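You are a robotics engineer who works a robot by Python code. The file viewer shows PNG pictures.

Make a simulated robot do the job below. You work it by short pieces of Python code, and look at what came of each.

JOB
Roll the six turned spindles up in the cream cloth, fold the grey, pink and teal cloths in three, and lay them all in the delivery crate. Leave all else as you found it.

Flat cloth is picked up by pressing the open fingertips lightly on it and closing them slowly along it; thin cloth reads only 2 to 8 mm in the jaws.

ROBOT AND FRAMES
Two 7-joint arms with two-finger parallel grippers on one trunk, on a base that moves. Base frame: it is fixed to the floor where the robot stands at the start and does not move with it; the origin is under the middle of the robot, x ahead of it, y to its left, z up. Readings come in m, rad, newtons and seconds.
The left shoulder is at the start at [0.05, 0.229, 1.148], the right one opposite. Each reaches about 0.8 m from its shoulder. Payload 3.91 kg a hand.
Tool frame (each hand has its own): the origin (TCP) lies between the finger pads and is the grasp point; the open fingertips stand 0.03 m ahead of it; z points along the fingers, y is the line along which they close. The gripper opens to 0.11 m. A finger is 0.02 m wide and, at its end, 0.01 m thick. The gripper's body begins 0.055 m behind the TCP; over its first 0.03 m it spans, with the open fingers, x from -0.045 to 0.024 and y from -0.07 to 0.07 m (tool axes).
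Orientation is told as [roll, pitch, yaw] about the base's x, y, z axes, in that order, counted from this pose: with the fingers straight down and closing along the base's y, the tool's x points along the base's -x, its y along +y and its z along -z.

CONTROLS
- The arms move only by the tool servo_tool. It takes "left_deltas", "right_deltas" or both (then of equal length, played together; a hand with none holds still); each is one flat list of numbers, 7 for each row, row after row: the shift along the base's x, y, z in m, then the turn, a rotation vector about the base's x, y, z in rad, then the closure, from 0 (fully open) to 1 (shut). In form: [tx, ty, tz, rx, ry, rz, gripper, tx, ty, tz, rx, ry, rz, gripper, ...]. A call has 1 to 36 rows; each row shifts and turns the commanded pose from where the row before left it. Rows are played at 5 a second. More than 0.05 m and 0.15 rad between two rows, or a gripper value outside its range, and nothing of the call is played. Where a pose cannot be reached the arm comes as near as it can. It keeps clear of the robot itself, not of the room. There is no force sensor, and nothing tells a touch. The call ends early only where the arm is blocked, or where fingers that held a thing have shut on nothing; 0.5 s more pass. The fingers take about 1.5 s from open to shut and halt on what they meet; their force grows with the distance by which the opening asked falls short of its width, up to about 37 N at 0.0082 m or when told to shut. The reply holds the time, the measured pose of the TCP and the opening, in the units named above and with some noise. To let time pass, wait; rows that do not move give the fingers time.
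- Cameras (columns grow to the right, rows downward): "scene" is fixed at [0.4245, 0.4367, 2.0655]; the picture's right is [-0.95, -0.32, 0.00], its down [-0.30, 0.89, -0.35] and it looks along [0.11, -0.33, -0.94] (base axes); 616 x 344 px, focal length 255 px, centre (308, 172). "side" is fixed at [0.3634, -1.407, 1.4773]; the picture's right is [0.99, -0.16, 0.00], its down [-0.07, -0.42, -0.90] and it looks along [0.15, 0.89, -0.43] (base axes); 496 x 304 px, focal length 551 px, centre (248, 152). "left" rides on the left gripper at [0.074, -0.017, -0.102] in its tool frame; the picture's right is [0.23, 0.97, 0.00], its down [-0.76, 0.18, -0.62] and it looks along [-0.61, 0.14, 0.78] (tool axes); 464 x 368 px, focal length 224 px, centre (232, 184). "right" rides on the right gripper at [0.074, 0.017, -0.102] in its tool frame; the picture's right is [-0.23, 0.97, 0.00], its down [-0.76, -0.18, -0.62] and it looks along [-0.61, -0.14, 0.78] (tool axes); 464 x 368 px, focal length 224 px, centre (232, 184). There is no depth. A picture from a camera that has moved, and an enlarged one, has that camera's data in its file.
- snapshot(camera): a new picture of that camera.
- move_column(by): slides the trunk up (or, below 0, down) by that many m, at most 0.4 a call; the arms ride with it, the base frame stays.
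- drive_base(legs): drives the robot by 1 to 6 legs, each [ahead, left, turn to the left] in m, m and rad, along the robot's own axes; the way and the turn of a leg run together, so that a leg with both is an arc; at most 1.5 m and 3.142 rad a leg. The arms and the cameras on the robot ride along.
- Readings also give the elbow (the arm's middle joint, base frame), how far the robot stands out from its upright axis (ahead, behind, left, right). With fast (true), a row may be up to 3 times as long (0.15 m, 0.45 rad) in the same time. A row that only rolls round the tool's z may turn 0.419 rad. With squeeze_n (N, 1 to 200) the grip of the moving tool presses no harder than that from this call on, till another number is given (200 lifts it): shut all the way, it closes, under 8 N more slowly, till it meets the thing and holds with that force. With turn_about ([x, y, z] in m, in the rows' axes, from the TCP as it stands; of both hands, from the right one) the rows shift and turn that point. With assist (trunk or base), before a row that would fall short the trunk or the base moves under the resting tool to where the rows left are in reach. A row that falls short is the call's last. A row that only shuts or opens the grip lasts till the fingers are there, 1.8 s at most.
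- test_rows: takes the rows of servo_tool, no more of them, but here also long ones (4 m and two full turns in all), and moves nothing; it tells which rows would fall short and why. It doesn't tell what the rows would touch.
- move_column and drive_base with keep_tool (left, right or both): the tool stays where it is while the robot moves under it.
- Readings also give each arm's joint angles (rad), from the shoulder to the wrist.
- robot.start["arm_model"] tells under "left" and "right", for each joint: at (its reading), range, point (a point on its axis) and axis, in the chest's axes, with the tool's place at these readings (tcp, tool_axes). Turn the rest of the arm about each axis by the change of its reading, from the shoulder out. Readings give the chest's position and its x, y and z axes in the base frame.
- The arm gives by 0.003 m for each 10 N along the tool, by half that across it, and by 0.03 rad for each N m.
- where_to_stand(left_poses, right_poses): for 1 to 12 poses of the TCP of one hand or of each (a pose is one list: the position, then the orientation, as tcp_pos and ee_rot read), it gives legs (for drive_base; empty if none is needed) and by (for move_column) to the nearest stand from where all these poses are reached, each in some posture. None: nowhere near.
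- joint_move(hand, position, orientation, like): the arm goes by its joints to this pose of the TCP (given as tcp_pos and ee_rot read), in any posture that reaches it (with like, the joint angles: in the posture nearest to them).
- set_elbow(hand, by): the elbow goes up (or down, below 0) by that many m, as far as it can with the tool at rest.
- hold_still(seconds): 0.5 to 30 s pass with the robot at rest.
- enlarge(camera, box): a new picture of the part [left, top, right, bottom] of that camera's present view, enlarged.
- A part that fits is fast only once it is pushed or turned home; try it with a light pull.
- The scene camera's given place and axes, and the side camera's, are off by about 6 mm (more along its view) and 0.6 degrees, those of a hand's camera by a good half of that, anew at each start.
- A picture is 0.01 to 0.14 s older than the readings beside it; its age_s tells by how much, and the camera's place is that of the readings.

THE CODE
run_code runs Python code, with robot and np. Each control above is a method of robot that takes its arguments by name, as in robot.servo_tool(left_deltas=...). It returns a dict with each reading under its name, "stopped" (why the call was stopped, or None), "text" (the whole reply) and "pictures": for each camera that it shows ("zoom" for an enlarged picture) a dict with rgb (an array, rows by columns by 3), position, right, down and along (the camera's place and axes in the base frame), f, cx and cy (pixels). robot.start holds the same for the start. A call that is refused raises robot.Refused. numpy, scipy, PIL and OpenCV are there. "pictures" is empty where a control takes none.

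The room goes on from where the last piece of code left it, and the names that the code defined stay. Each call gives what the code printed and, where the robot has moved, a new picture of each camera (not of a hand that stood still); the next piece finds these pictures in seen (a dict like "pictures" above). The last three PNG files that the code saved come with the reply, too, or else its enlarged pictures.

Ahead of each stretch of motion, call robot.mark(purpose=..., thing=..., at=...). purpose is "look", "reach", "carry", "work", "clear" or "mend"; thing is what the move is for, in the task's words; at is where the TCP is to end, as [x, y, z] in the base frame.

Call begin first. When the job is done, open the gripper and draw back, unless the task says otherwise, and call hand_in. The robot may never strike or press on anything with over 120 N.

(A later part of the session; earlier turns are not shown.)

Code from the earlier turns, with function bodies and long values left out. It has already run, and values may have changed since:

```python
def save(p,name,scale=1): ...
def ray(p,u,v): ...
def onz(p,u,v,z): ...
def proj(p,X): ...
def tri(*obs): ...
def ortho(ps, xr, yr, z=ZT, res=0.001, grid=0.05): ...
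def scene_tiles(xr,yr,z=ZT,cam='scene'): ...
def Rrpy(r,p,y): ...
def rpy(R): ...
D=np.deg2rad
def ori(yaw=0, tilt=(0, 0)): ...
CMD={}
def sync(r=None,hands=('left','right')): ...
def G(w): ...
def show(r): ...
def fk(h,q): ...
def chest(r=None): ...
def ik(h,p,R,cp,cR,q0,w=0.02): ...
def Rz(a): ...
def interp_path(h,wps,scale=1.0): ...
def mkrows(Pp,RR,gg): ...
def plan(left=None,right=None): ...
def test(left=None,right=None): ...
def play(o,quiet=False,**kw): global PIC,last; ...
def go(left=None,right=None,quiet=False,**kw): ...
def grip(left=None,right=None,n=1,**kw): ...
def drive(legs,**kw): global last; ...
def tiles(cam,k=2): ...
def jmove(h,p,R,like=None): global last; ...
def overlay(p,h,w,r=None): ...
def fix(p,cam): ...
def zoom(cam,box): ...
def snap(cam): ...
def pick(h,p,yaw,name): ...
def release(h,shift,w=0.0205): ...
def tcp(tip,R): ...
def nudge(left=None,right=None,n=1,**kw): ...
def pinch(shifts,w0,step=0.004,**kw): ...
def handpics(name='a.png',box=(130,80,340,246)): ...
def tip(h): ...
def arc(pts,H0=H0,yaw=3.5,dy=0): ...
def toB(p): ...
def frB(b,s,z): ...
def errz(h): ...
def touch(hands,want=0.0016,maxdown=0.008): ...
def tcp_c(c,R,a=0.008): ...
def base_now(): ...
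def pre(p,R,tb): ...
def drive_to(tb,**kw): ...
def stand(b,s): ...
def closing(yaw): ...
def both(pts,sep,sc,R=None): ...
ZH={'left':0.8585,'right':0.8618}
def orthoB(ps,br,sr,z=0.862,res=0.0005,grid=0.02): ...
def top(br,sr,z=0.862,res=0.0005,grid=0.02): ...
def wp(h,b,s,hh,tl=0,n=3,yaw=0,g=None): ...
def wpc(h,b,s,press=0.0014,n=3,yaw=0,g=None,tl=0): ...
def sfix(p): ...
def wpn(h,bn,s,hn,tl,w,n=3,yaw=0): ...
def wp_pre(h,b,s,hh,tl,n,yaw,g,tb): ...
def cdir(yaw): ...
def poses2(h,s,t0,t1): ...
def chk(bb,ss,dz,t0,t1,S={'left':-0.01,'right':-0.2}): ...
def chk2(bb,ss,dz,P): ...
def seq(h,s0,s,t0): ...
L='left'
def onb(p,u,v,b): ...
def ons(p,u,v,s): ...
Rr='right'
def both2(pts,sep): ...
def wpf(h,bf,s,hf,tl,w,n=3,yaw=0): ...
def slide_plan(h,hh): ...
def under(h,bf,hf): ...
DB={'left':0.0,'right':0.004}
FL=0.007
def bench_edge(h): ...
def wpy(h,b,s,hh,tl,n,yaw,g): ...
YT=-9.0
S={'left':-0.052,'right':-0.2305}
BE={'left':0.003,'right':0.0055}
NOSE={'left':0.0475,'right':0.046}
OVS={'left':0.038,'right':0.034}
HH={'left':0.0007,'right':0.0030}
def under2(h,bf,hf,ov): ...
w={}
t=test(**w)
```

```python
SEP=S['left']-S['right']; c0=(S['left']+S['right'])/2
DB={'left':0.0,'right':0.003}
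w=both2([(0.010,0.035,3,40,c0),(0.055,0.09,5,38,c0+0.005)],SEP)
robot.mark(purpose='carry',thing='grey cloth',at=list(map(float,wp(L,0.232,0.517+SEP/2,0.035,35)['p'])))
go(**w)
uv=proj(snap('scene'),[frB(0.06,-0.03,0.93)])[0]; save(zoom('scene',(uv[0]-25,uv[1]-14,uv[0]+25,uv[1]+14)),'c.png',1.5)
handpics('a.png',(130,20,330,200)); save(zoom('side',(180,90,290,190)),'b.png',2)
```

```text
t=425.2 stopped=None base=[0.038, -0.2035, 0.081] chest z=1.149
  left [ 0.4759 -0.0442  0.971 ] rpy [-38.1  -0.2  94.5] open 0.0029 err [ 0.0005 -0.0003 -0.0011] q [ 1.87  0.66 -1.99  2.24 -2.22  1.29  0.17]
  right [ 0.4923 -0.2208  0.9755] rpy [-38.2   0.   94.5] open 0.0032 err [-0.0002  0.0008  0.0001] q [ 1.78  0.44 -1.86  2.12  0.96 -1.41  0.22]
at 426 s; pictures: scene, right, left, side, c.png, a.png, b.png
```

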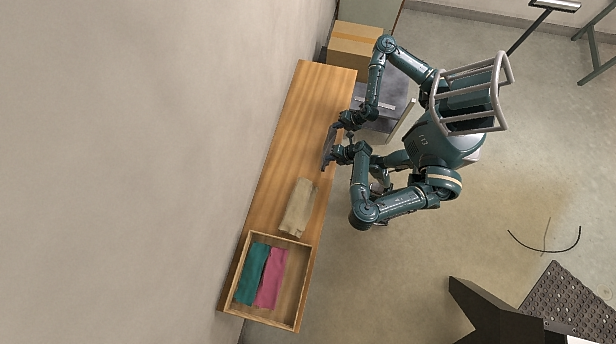

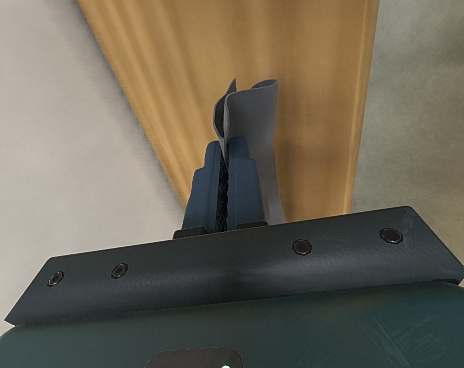

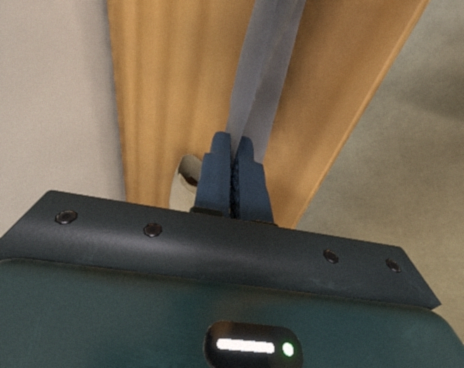

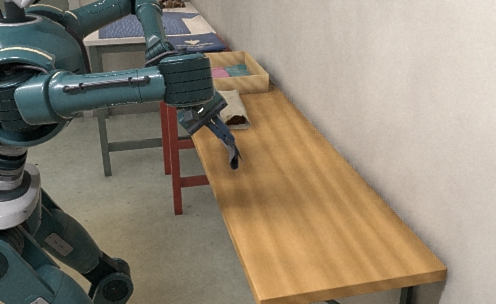

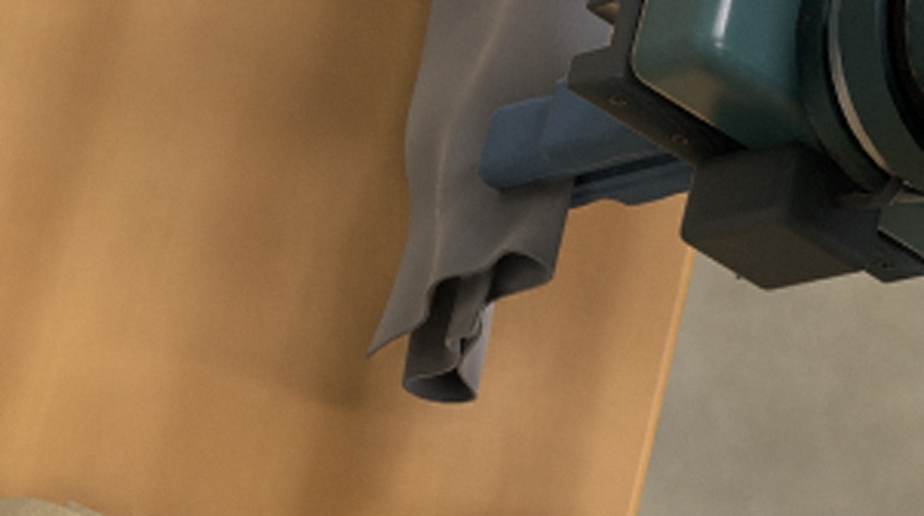

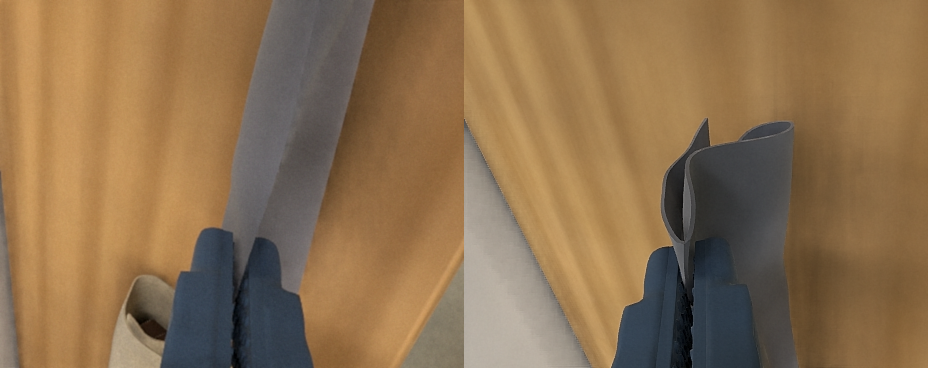

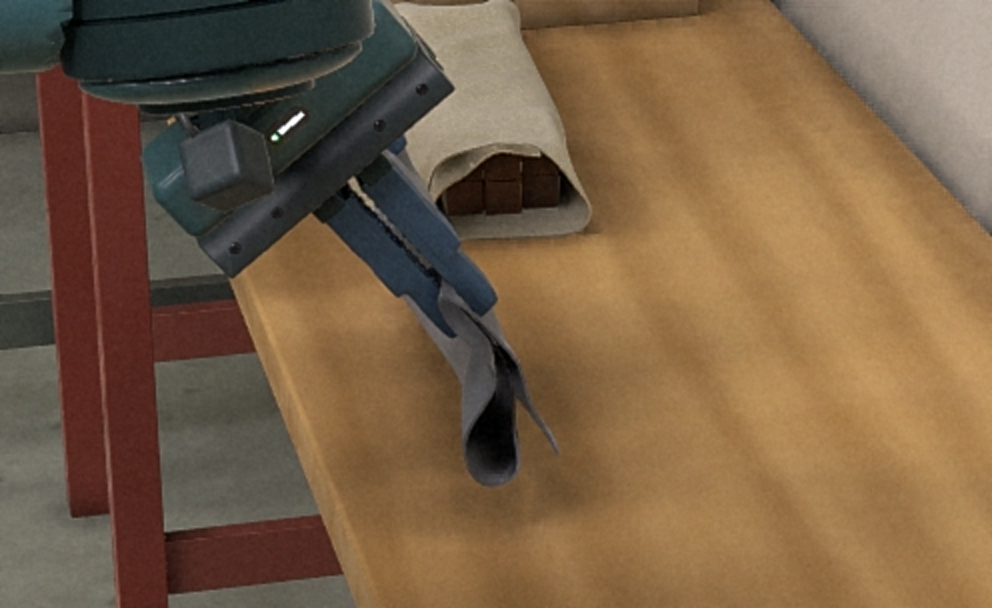

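```python
w=both2([(0.11,0.14,3,36,c0+0.025),(0.20,0.165,4,35,-0.17+0.07)],SEP)
go(**w,quiet=True)
r=drive_to(stand(-0.40,0.448))
for h in ('left','right'): print(h,toB(tip(h)))
save(top((-0.02,0.38),(0.30,0.72),z=0.90,res=0.0005),'b.png'); zs=sfix(zoom('side',(175,5,295,95))); save(zs,'c.png',2)
```

```text
t=434.1 stopped=None base=[0.0034, 0.4109, 0.076] chest z=1.150
  left [0.5838 0.615  1.0469] rpy [-35.2  -0.1  94.3] open 0.0029 err [0. 0. 0.] q [ 1.93  0.62 -1.9   1.65 -1.84  1.13 -0.44]
  right [0.6006 0.4372 1.0509] rpy [-35.2  -0.3  94.6] open 0.0032 err [0. 0. 0.] q [ 1.82  0.25 -1.73  1.43  1.24 -1.27 -0.31]
left [0.2143 0.6012 1.0224]
right [0.2169 0.4228 1.0264]
at 434 s; pictures: scene, right, left, side, b.png, c.png
```

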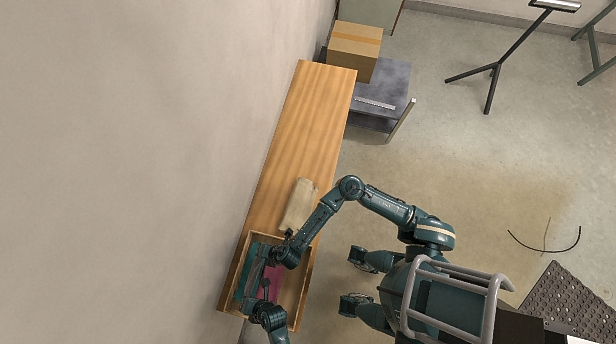

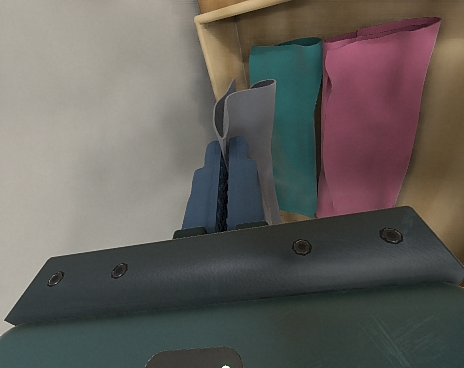

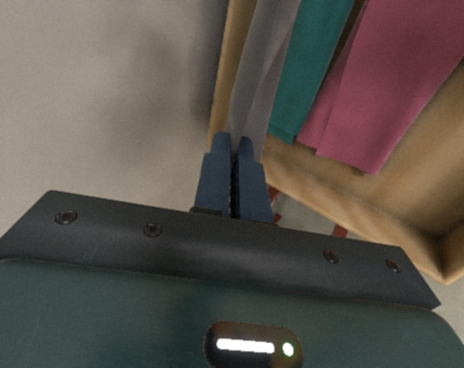

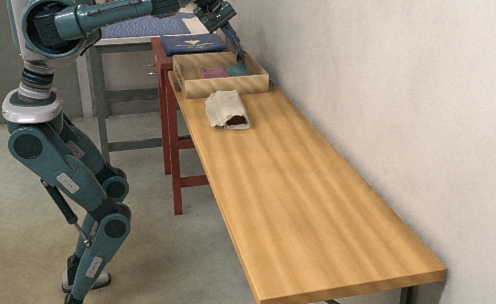

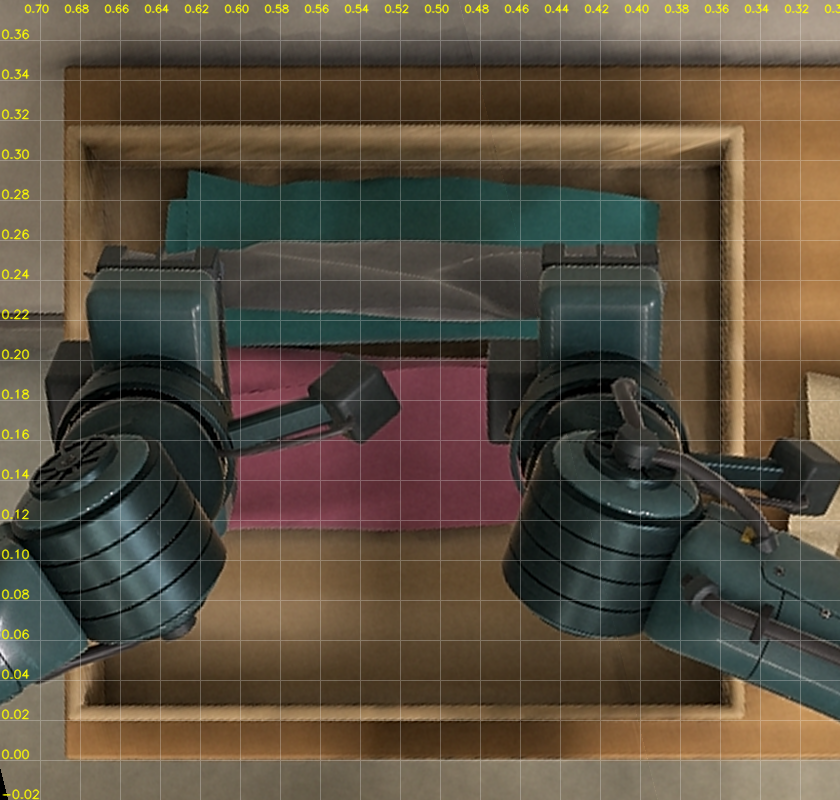

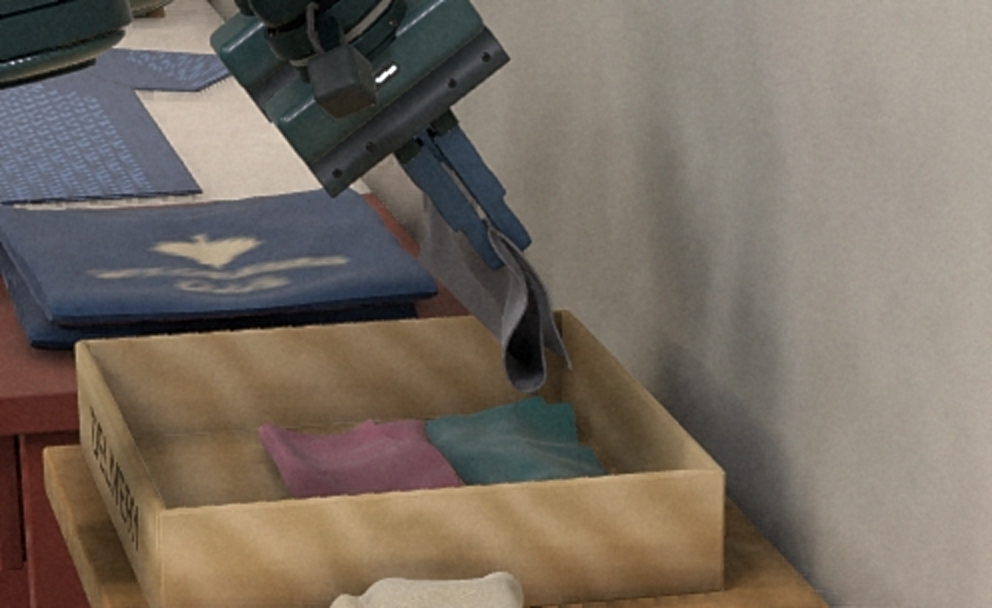

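```python
tr=toB(tip(Rr))
for nm,(u,v) in dict(tip=(510,262),loop=(527,391),flap=(570,369)).items(): print(nm,ons(zs,u/2,v/2,0.412 if nm=='tip' else 0.392)-tr)
w=both2([(0.258,FL+0.125,3,35,0.513),(0.268,FL+0.078,3,35,0.513),(0.254,FL+0.056,2,34,0.513),(0.232,FL+0.036,2,32,0.513),(0.220,FL+0.028,2,30,0.513)],SEP)
t=test(**w)
```

```text
tip [-0.0003 -0.0108 -0.0015]
loop [ 0.0034 -0.0308 -0.0626]
flap [ 0.0258 -0.0308 -0.0528]
12 rows: every row is in reach
at 434 s; pictures: scene, side
```

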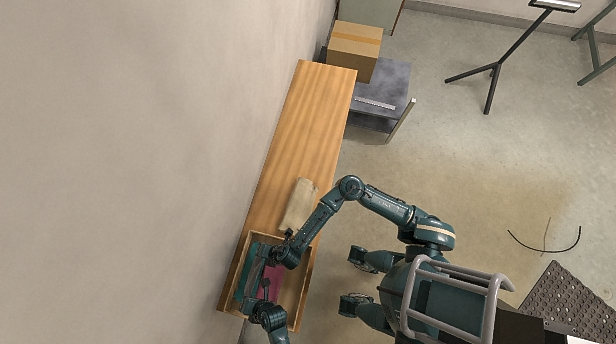

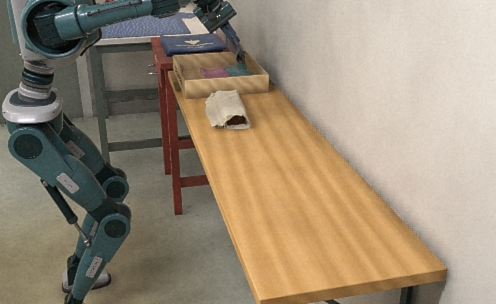

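```python
w=both2([(0.258,FL+0.12,3,35,0.513),(0.269,FL+0.074,3,35,0.513),(0.254,FL+0.054,2,34,0.513),(0.231,FL+0.035,2,32,0.513),(0.219,FL+0.027,2,30,0.513)],SEP)
go(**w)
handpics('a.png',(100,20,360,226)); save(top((-0.02,0.38),(0.30,0.72),z=0.885,res=0.0005),'b.png'); save(zoom('side',(165,25,285,105)),'c.png',2)
```

```text
t=437.2 stopped=None base=[0.0034, 0.4111, 0.076] chest z=1.151
  left [0.5899 0.6172 0.9179] rpy [-30.   -0.1  94.4] open 0.0029 err [-0.0008  0.0006 -0.0006] q [ 1.69  0.56 -1.96  1.54 -1.96  0.99 -0.4 ]
  right [0.6075 0.4395 0.9218] rpy [-30.2   0.3  94.5] open 0.0032 err [-0.0004  0.0006  0.    ] q [ 1.59  0.19 -1.82  1.3   1.14 -1.14 -0.3 ]
at 437 s; pictures: scene, right, left, side, a.png, b.png, c.png
```

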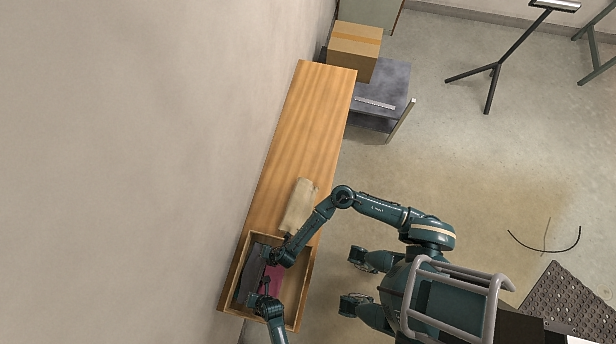

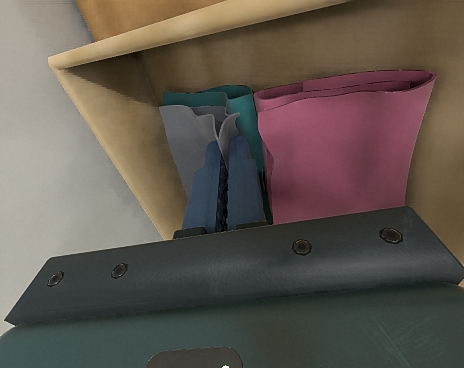

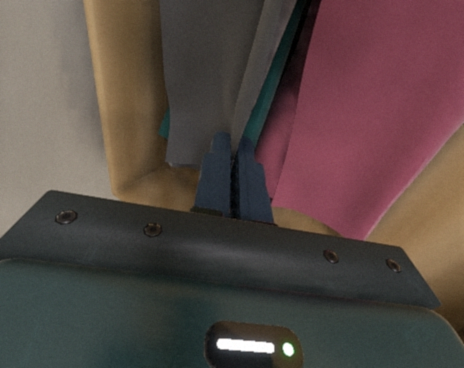

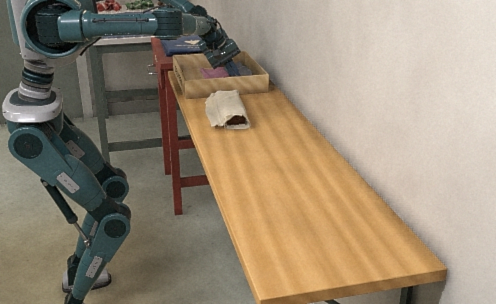

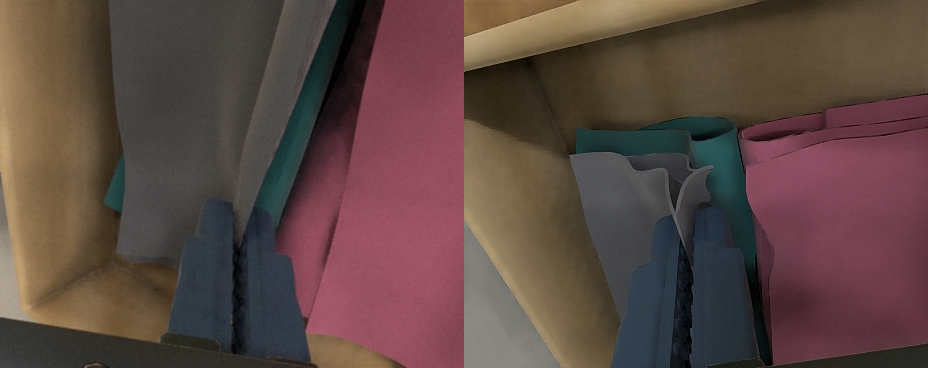

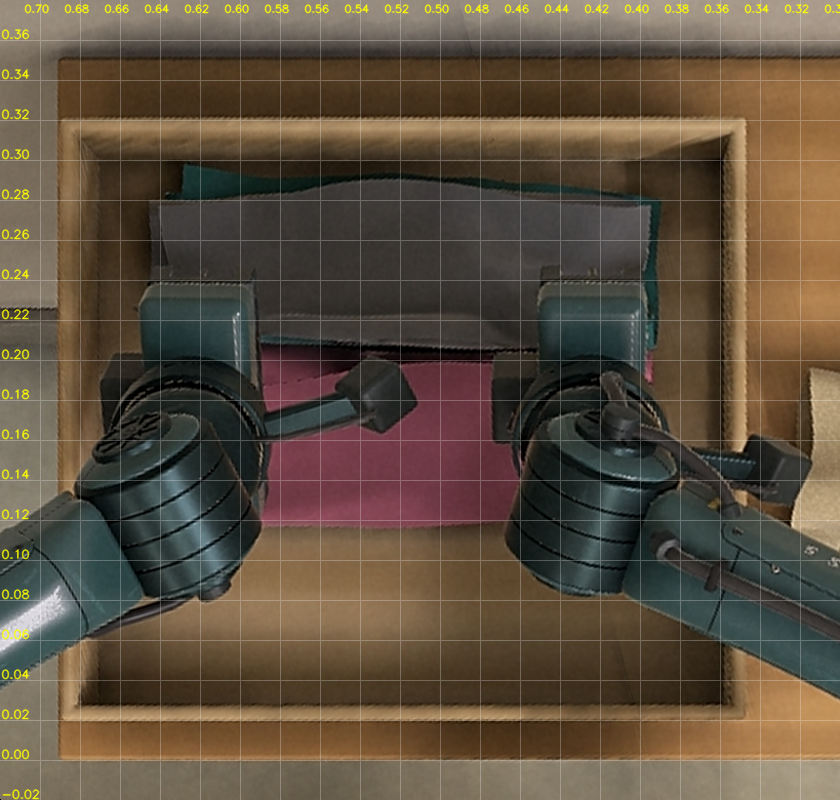

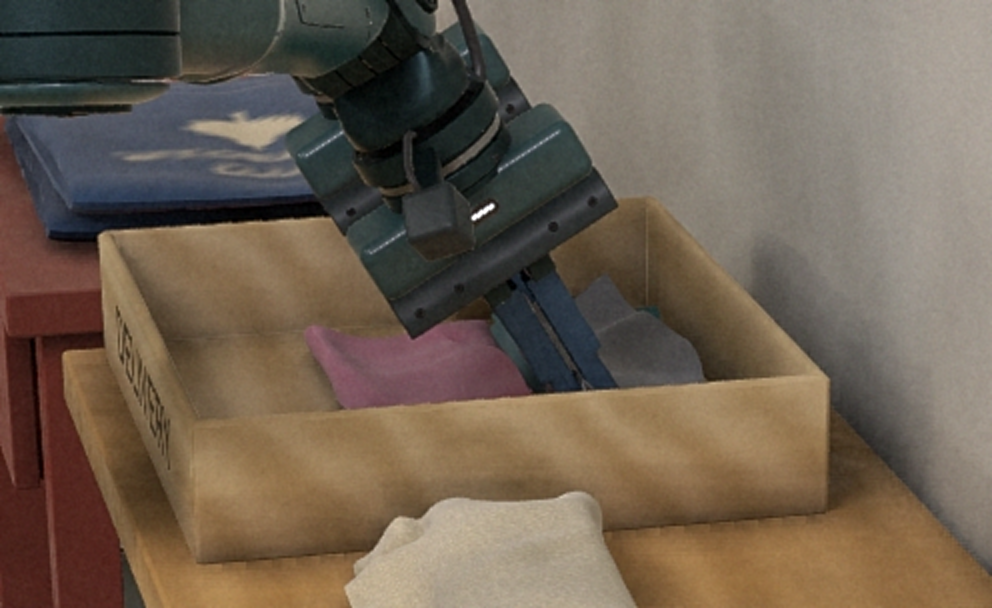

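```python
w={}
for h in ('left','right'):
    t=toB(tip(h)); s=t[1]; b=t[0]
    w[h]=[wpn(h,b-0.012,s,FL+0.024,26,0.016,2),wpn(h,b-0.036,s,FL+0.024,14,0.038,3),wpn(h,b-0.052,s,FL+0.025,11,0.038,2),wpn(h,b-0.056,s,FL+0.06,10,0.038,2)]
w['left']+=[wp(L,0.13,0.63,0.125,10,3,0,G(0.05)),wp(L,0.0,0.76,0.20,12,6,0,G(0.07))]
w['right']+=[wp(Rr,0.17,0.40,0.115,6,3,0,G(0.055)),wp(Rr,0.15,0.19,0.105,0,6,-4.5,G(0.105))]
robot.mark(purpose='clear',thing='grey cloth',at=list(map(float,w['right'][-1]['p'])))
# measure the roll first, with the fixed cameras
save(top((0.02,0.24),(0.0,0.36),z=0.885,res=0.0004),'a.png')
t=test(**w)
if 'every row' in t['text']:
    go(**w)
    save(top((-0.02,0.38),(0.30,0.72),z=0.88,res=0.0005),'b.png'); save(zoom('right',(110,0,370,240)),'c.png',2)
```

```text
18 rows: every row is in reach
t=441.4 stopped=None base=[0.0034, 0.4111, 0.076] chest z=1.149
  left [0.368  0.7568 1.088 ] rpy [-11.8  -0.2  94.4] open 0.0698 err [-0.0006 -0.0003  0.0002] q [ 2.18  1.28 -1.81  2.11 -1.4   1.64 -0.76]
  right [0.5695 0.2019 0.9969] rpy [-0.2  0.  90.1] open 0.1051 err [-0.0001  0.0006  0.0001] q [ 1.71  0.71 -1.67  1.36  1.67 -1.58 -0.85]
at 441 s; pictures: scene, right, left, side, a.png, b.png, c.png
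```

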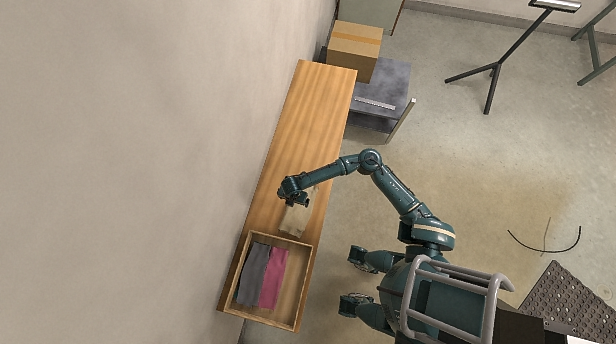

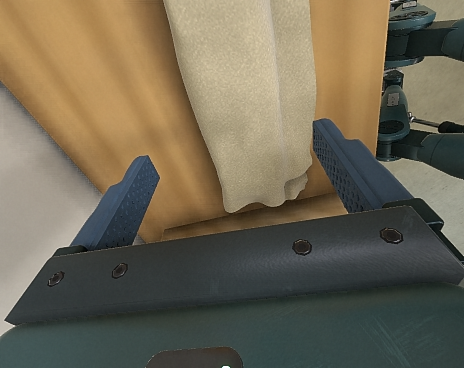

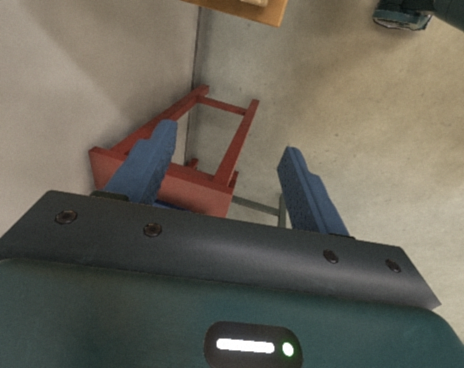

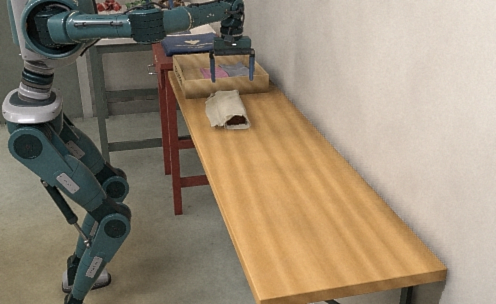

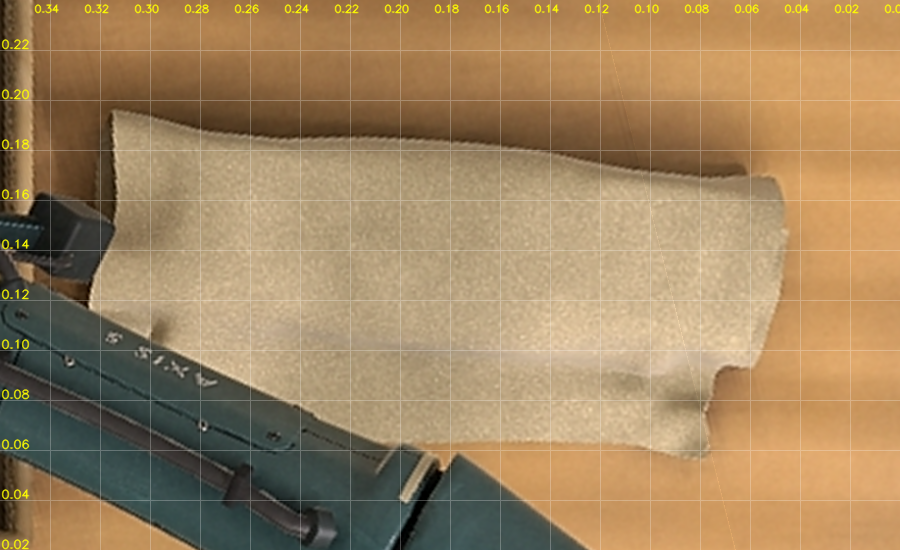

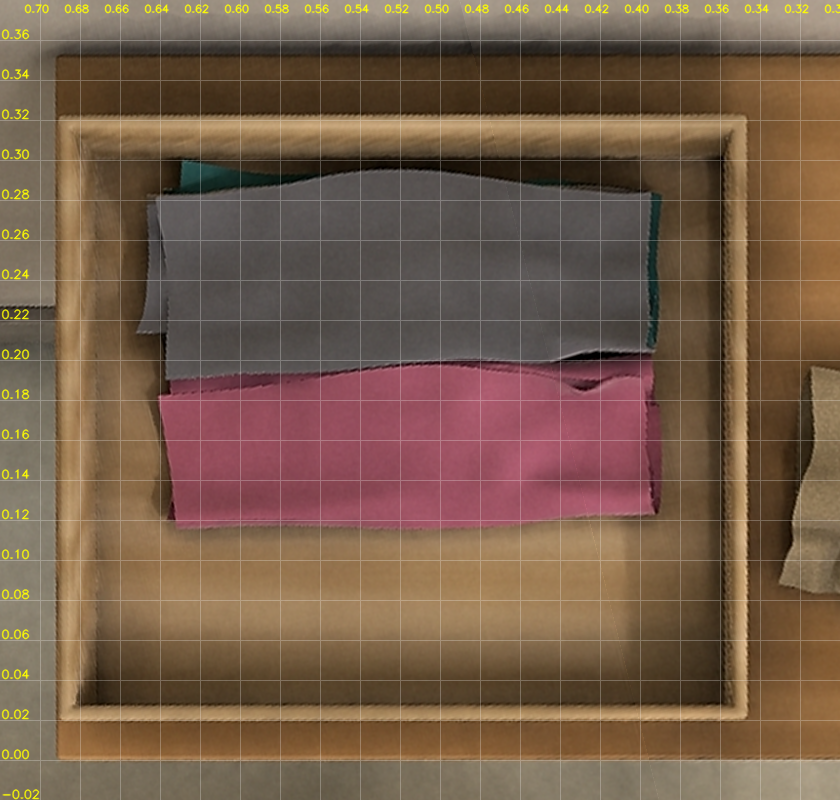

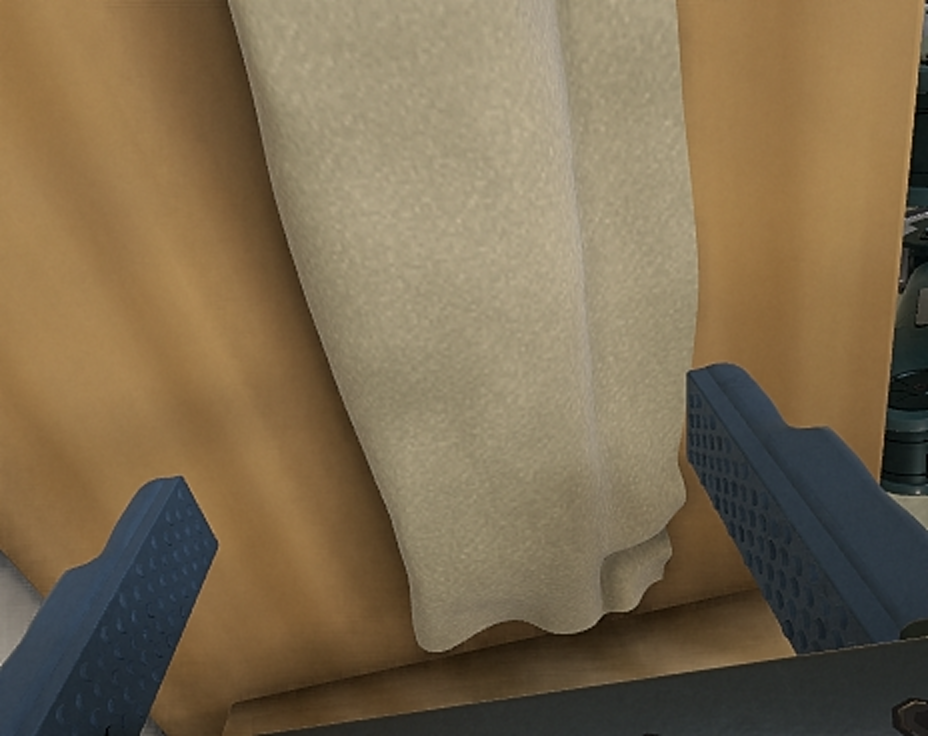

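```python
save(orthoB(tiles('right'),(0.04,0.22),(0.08,0.34),z=ZH['right']+0.018,res=0.0003,grid=0.02),'a.png')
zs=sfix(zoom('side',(200,88,260,136))); save(zs,'b.png',2)
uv=proj(snap('scene'),[frB(0.14,0.31,0.88)])[0]; save(zoom('scene',(uv[0]-25,uv[1]-14,uv[0]+25,uv[1]+14)),'c.png',1.5)
```

```text
at 441 s; pictures: a.png, b.png, c.png
```

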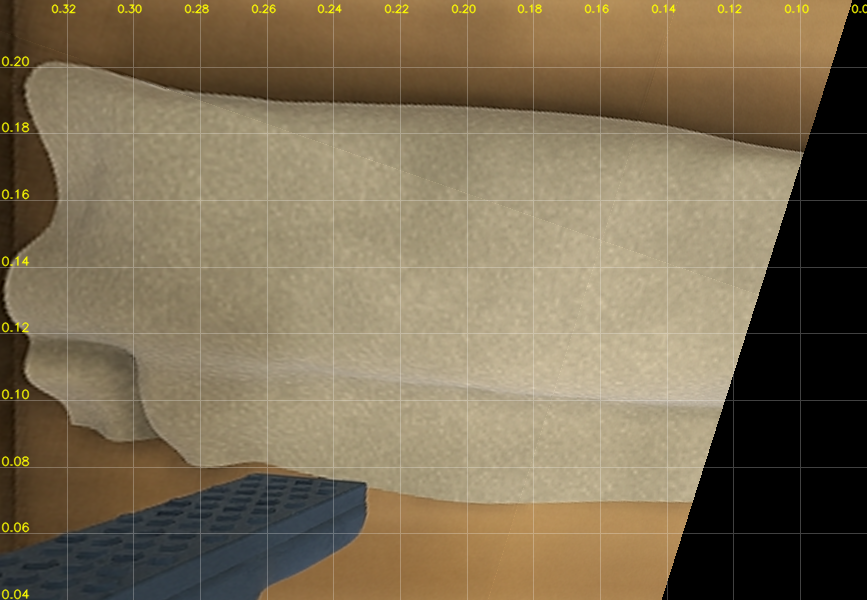

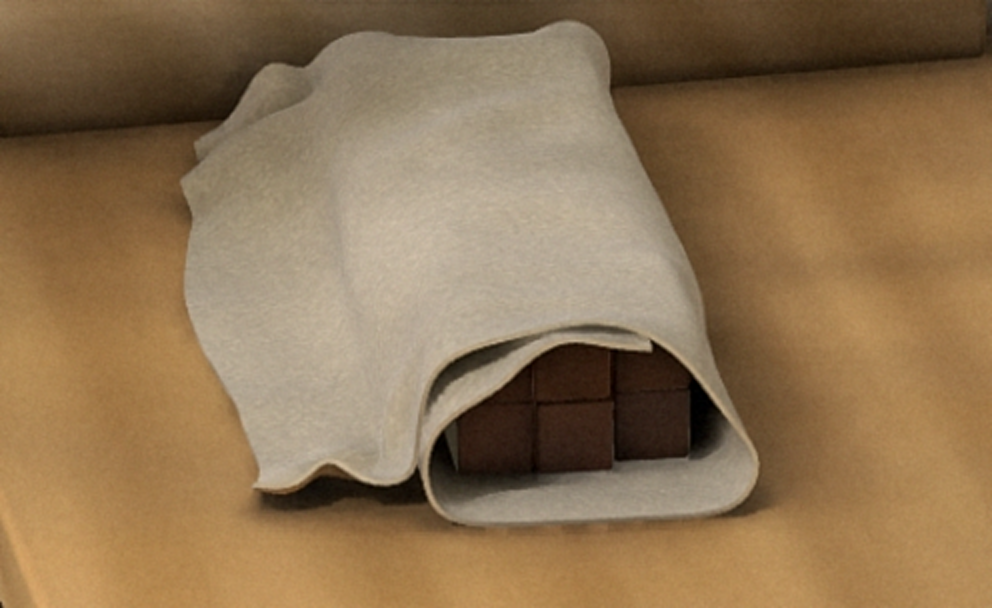

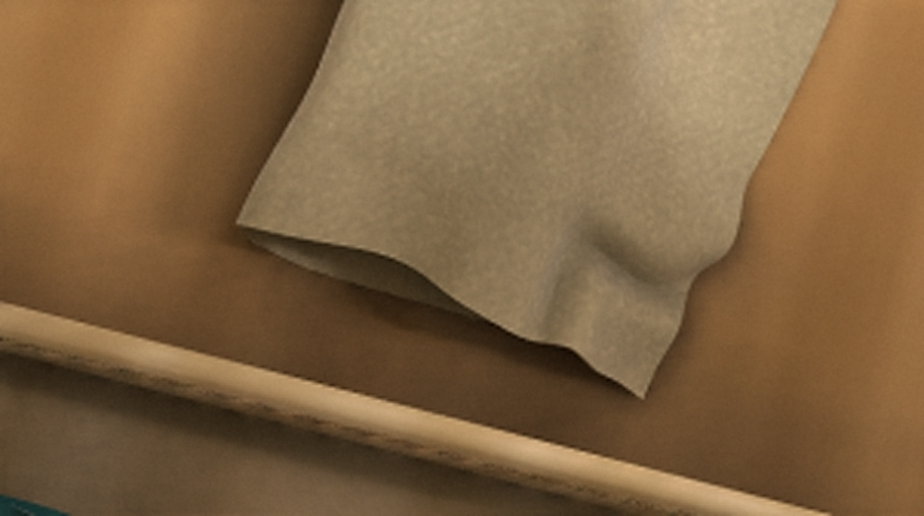

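```python
print([ons(zs,u/2,v/2,0.083) for u,v in ((457,472),(690,458))])
robot.mark(purpose='reach',thing='cream cloth roll with the six spindles',at=list(map(float,wp(Rr,0.144,0.184,0.005)['p'])))
wr=[wp(Rr,0.145,0.185,0.05,0,3,-4.6,G(0.104)),wp(Rr,0.145,0.184,0.005,0,4,-4.6,G(0.10))]
t=test(right=wr)
if 'every row' in t['text']:
    go(right=wr)
    go(right=[wp(Rr,0.144,0.184,0.005,0,4,-4.6,G(0.07))],squeeze_n=20,quiet=True)
    grip(right=1.0,squeeze_n=20)
    save(snap('right'),'a.png',2); zs=sfix(zoom('side',(195,78,265,136))); save(zs,'b.png',2)
```

```text
[array([0.1109, 0.083 , 0.8669]), array([0.1666, 0.083 , 0.865 ])]
7 rows: every row is in reach
t=443.4 stopped=None base=[0.0034, 0.4111, 0.076] chest z=1.147
  left [0.3678 0.7567 1.0883] rpy [-11.8  -0.2  94.4] open 0.0698 err [-0.0008 -0.0004  0.0005] q [ 2.18  1.28 -1.81  2.1  -1.4   1.65 -0.76]
  right [0.5645 0.1956 0.8968] rpy [-0.2  0.1 90. ] open 0.099 err [-0.0006  0.0007  0.    ] q [ 1.56  0.73 -1.74  1.38  1.59 -1.39 -0.84]
t=446.8 stopped=None base=[0.0034, 0.4111, 0.076] chest z=1.147
  left [0.3679 0.7568 1.0881] rpy [-11.8  -0.2  94.4] open 0.0698 err [-0.0007 -0.0003  0.0003] q [ 2.18  1.28 -1.81  2.1  -1.4   1.64 -0.76]
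  right [0.5639 0.1953 0.8967] rpy [-0.1  0.1 90. ] open 0.0544 err [-0.0002  0.0004 -0.0001] q [ 1.56  0.73 -1.74  1.38  1.59 -1.39 -0.84]
at 447 s; pictures: scene, right, side, a.png, b.png
```

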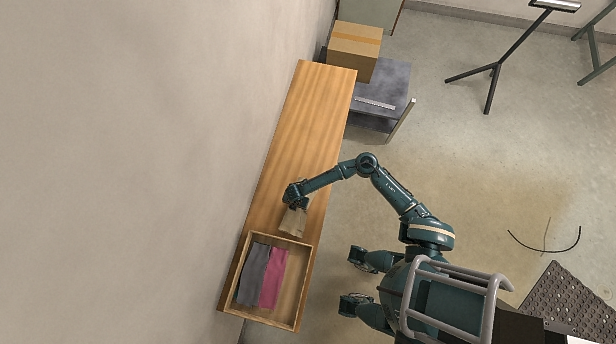

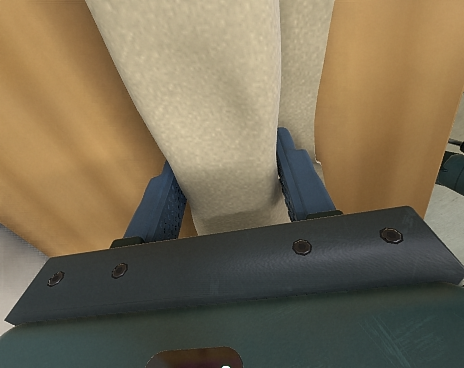

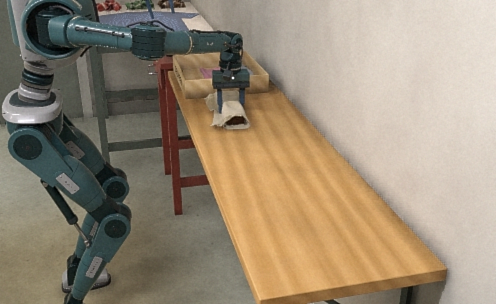

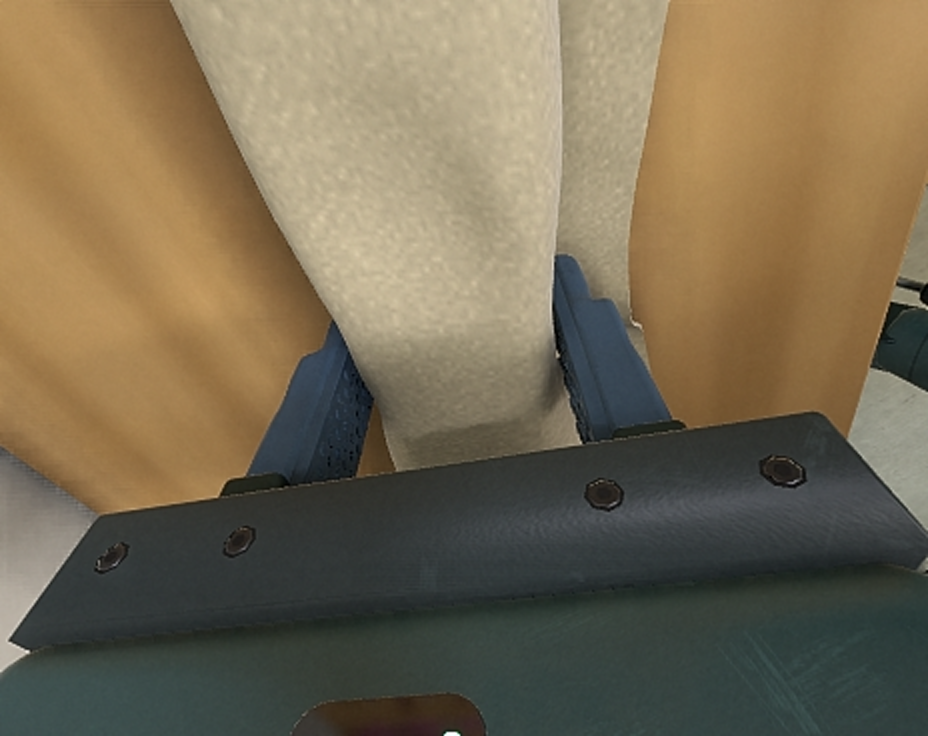

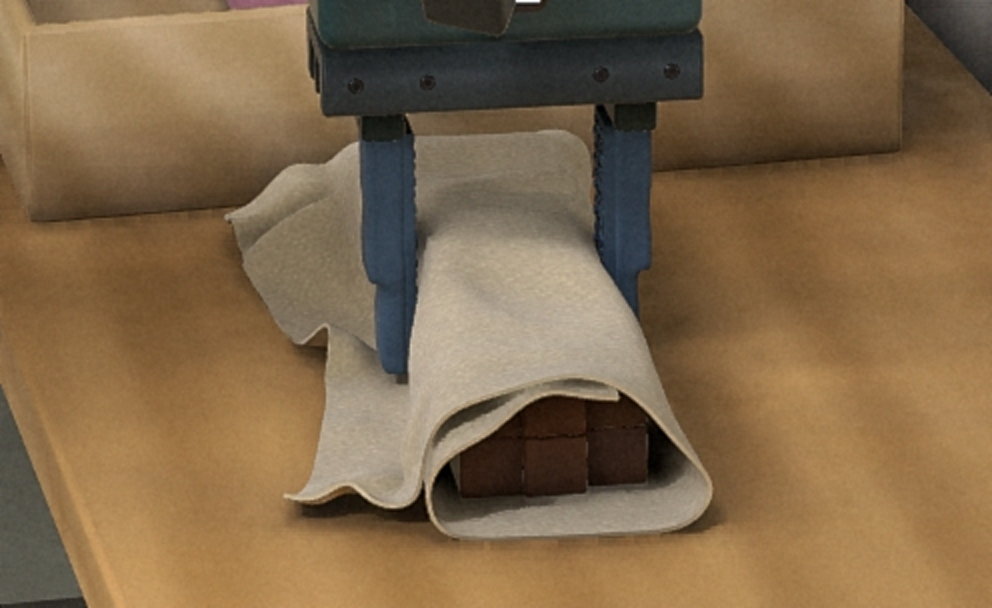

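```python
robot.mark(purpose='carry',thing='cream cloth roll with the six spindles',at=list(map(float,wp(Rr,0.083,0.512,FL+0.005)['p'])))
go(right=[wp(Rr,0.144,0.184,0.022,0,3,-4.6),wp(Rr,0.142,0.186,0.06,0,3,-4.0)])
zs=sfix(zoom('side',(190,62,270,132))); save(zs,'b.png',2); save(snap('right'),'a.png',2)
```

```text
t=448.6 stopped=None base=[0.0034, 0.4111, 0.076] chest z=1.147
  left [0.368  0.7567 1.0881] rpy [-11.8  -0.2  94.4] open 0.0698 err [-0.0006 -0.0004  0.0003] q [ 2.18  1.28 -1.81  2.1  -1.4   1.64 -0.76]
  right [0.5616 0.1972 0.9521] rpy [-0.2  0.1 90.7] open 0.0504 err [-0.0004  0.0005  0.0003] q [ 1.64  0.75 -1.69  1.42  1.63 -1.5  -0.84]
at 449 s; pictures: scene, right, side, b.png, a.png
```

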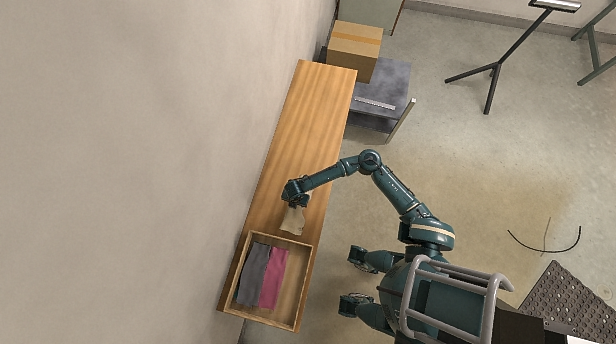

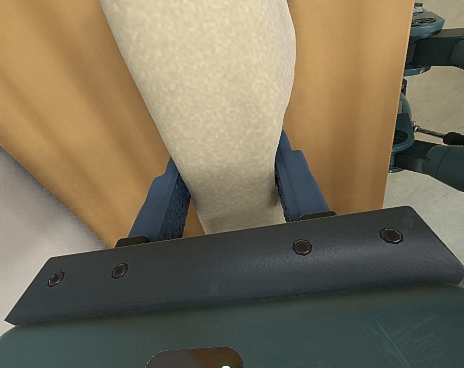

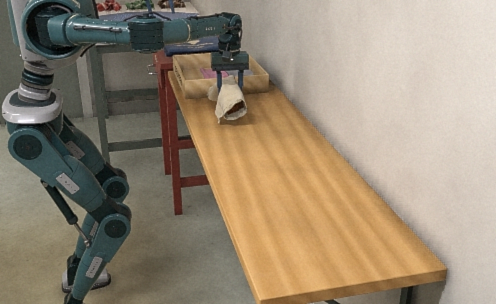

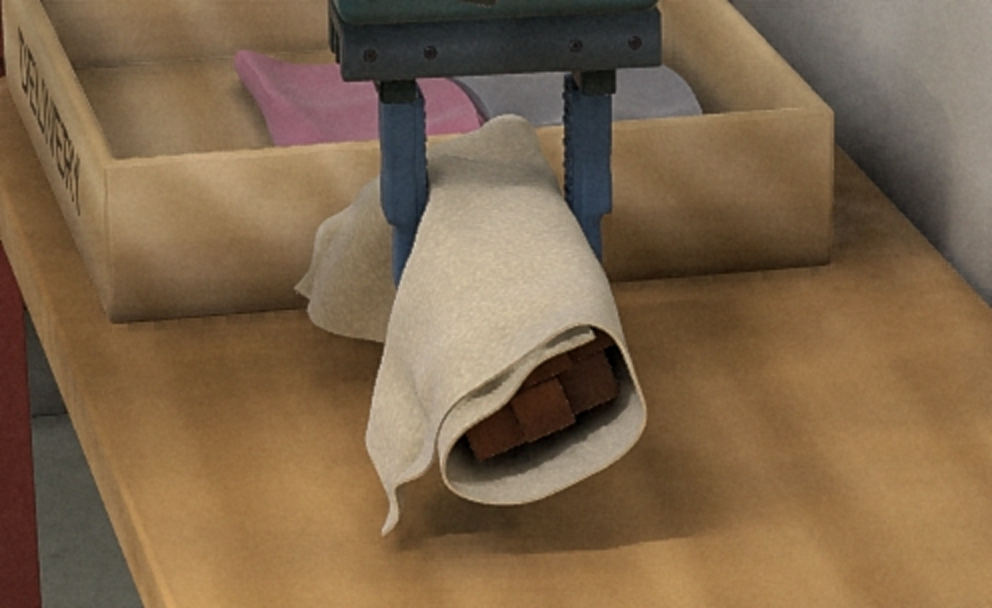

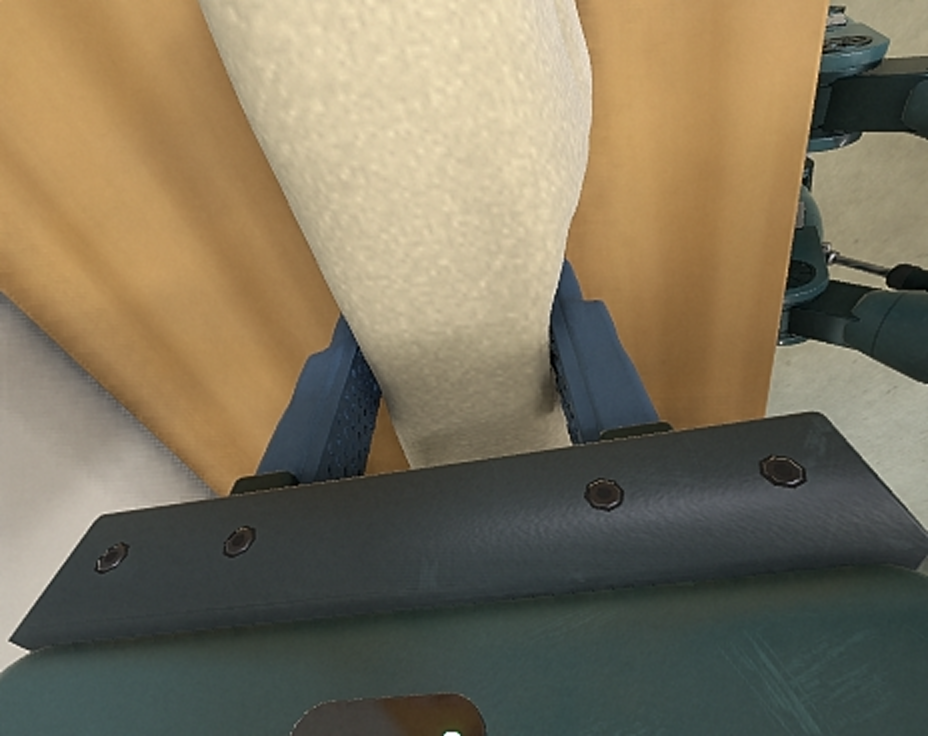

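```python
tr=toB(tip(Rr)); print(tr)
z2=sfix(zoom('side',(215,94,255,124))); save(z2,'a.png',2)
for nm,(u,v) in dict(ln=(494,437),lm=(543,409),lf=(591,381),tail=(386,535),bottom=(520,505)).items(): print(nm,(ons(zs,u/2,v/2,0.085 if nm[0]=='l' else 0.05)-tr).round(4))
print('tip far',ons(zs,597/2,263/2,0.176)-tr)
uv=proj(snap('scene'),[frB(0.14,0.30,0.92)])[0]; save(zoom('scene',(uv[0]-25,uv[1]-14,uv[0]+25,uv[1]+14)),'c.png',1.5)
```

```text
[0.142  0.186  0.9218]
ln [-0.0215 -0.101  -0.0158]
lm [-0.0046 -0.101  -0.0073]
lf [ 0.0121 -0.101   0.0012]
tail [-0.0656 -0.136  -0.0334]
bottom [-0.0203 -0.136  -0.0271]
tip far [ 0.0353 -0.01    0.0112]
at 449 s; pictures: a.png, c.png
```

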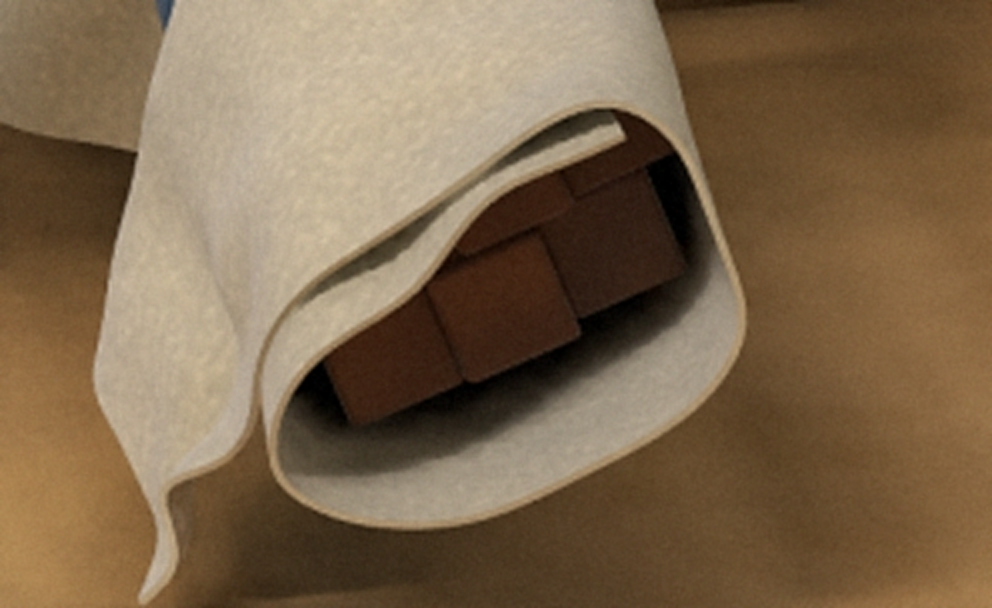

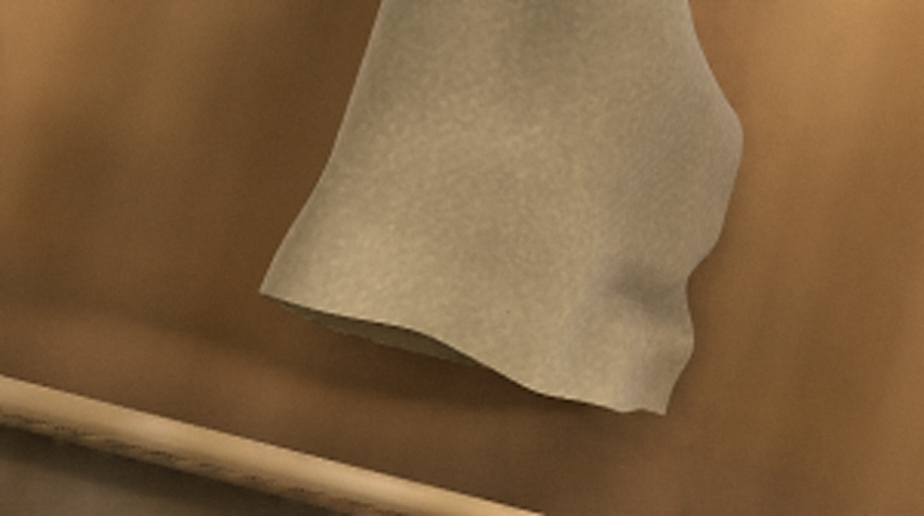

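```python
robot.mark(purpose='mend',thing='cream cloth roll with the six spindles',at=list(map(float,wp(Rr,0.115,0.186,0.02,-22)['p'])))
wr=[wpy(Rr,0.128,0.186,0.040,-12,4,-2,1.0),wpy(Rr,0.116,0.186,0.021,-22,5,0,1.0)]
t=test(right=wr)
if 'every row' in t['text']:
    go(right=wr)
    zs=sfix(zoom('side',(185,72,265,136))); save(zs,'b.png',2)
```

```text
9 rows: every row is in reach
t=451.8 stopped=None base=[0.0034, 0.4111, 0.076] chest z=1.151
  left [0.368  0.7567 1.088 ] rpy [-11.8  -0.2  94.4] open 0.0698 err [-0.0006 -0.0004  0.0002] q [ 2.17  1.28 -1.81  2.11 -1.41  1.64 -0.75]
  right [0.5476 0.196  0.911 ] rpy [22.   0.1 94.5] open 0.0479 err [0.0004 0.0005 0.0004] q [ 1.52  0.55 -1.72  1.03  1.8  -1.75 -1.09]
at 452 s; pictures: scene, right, side, b.png
```

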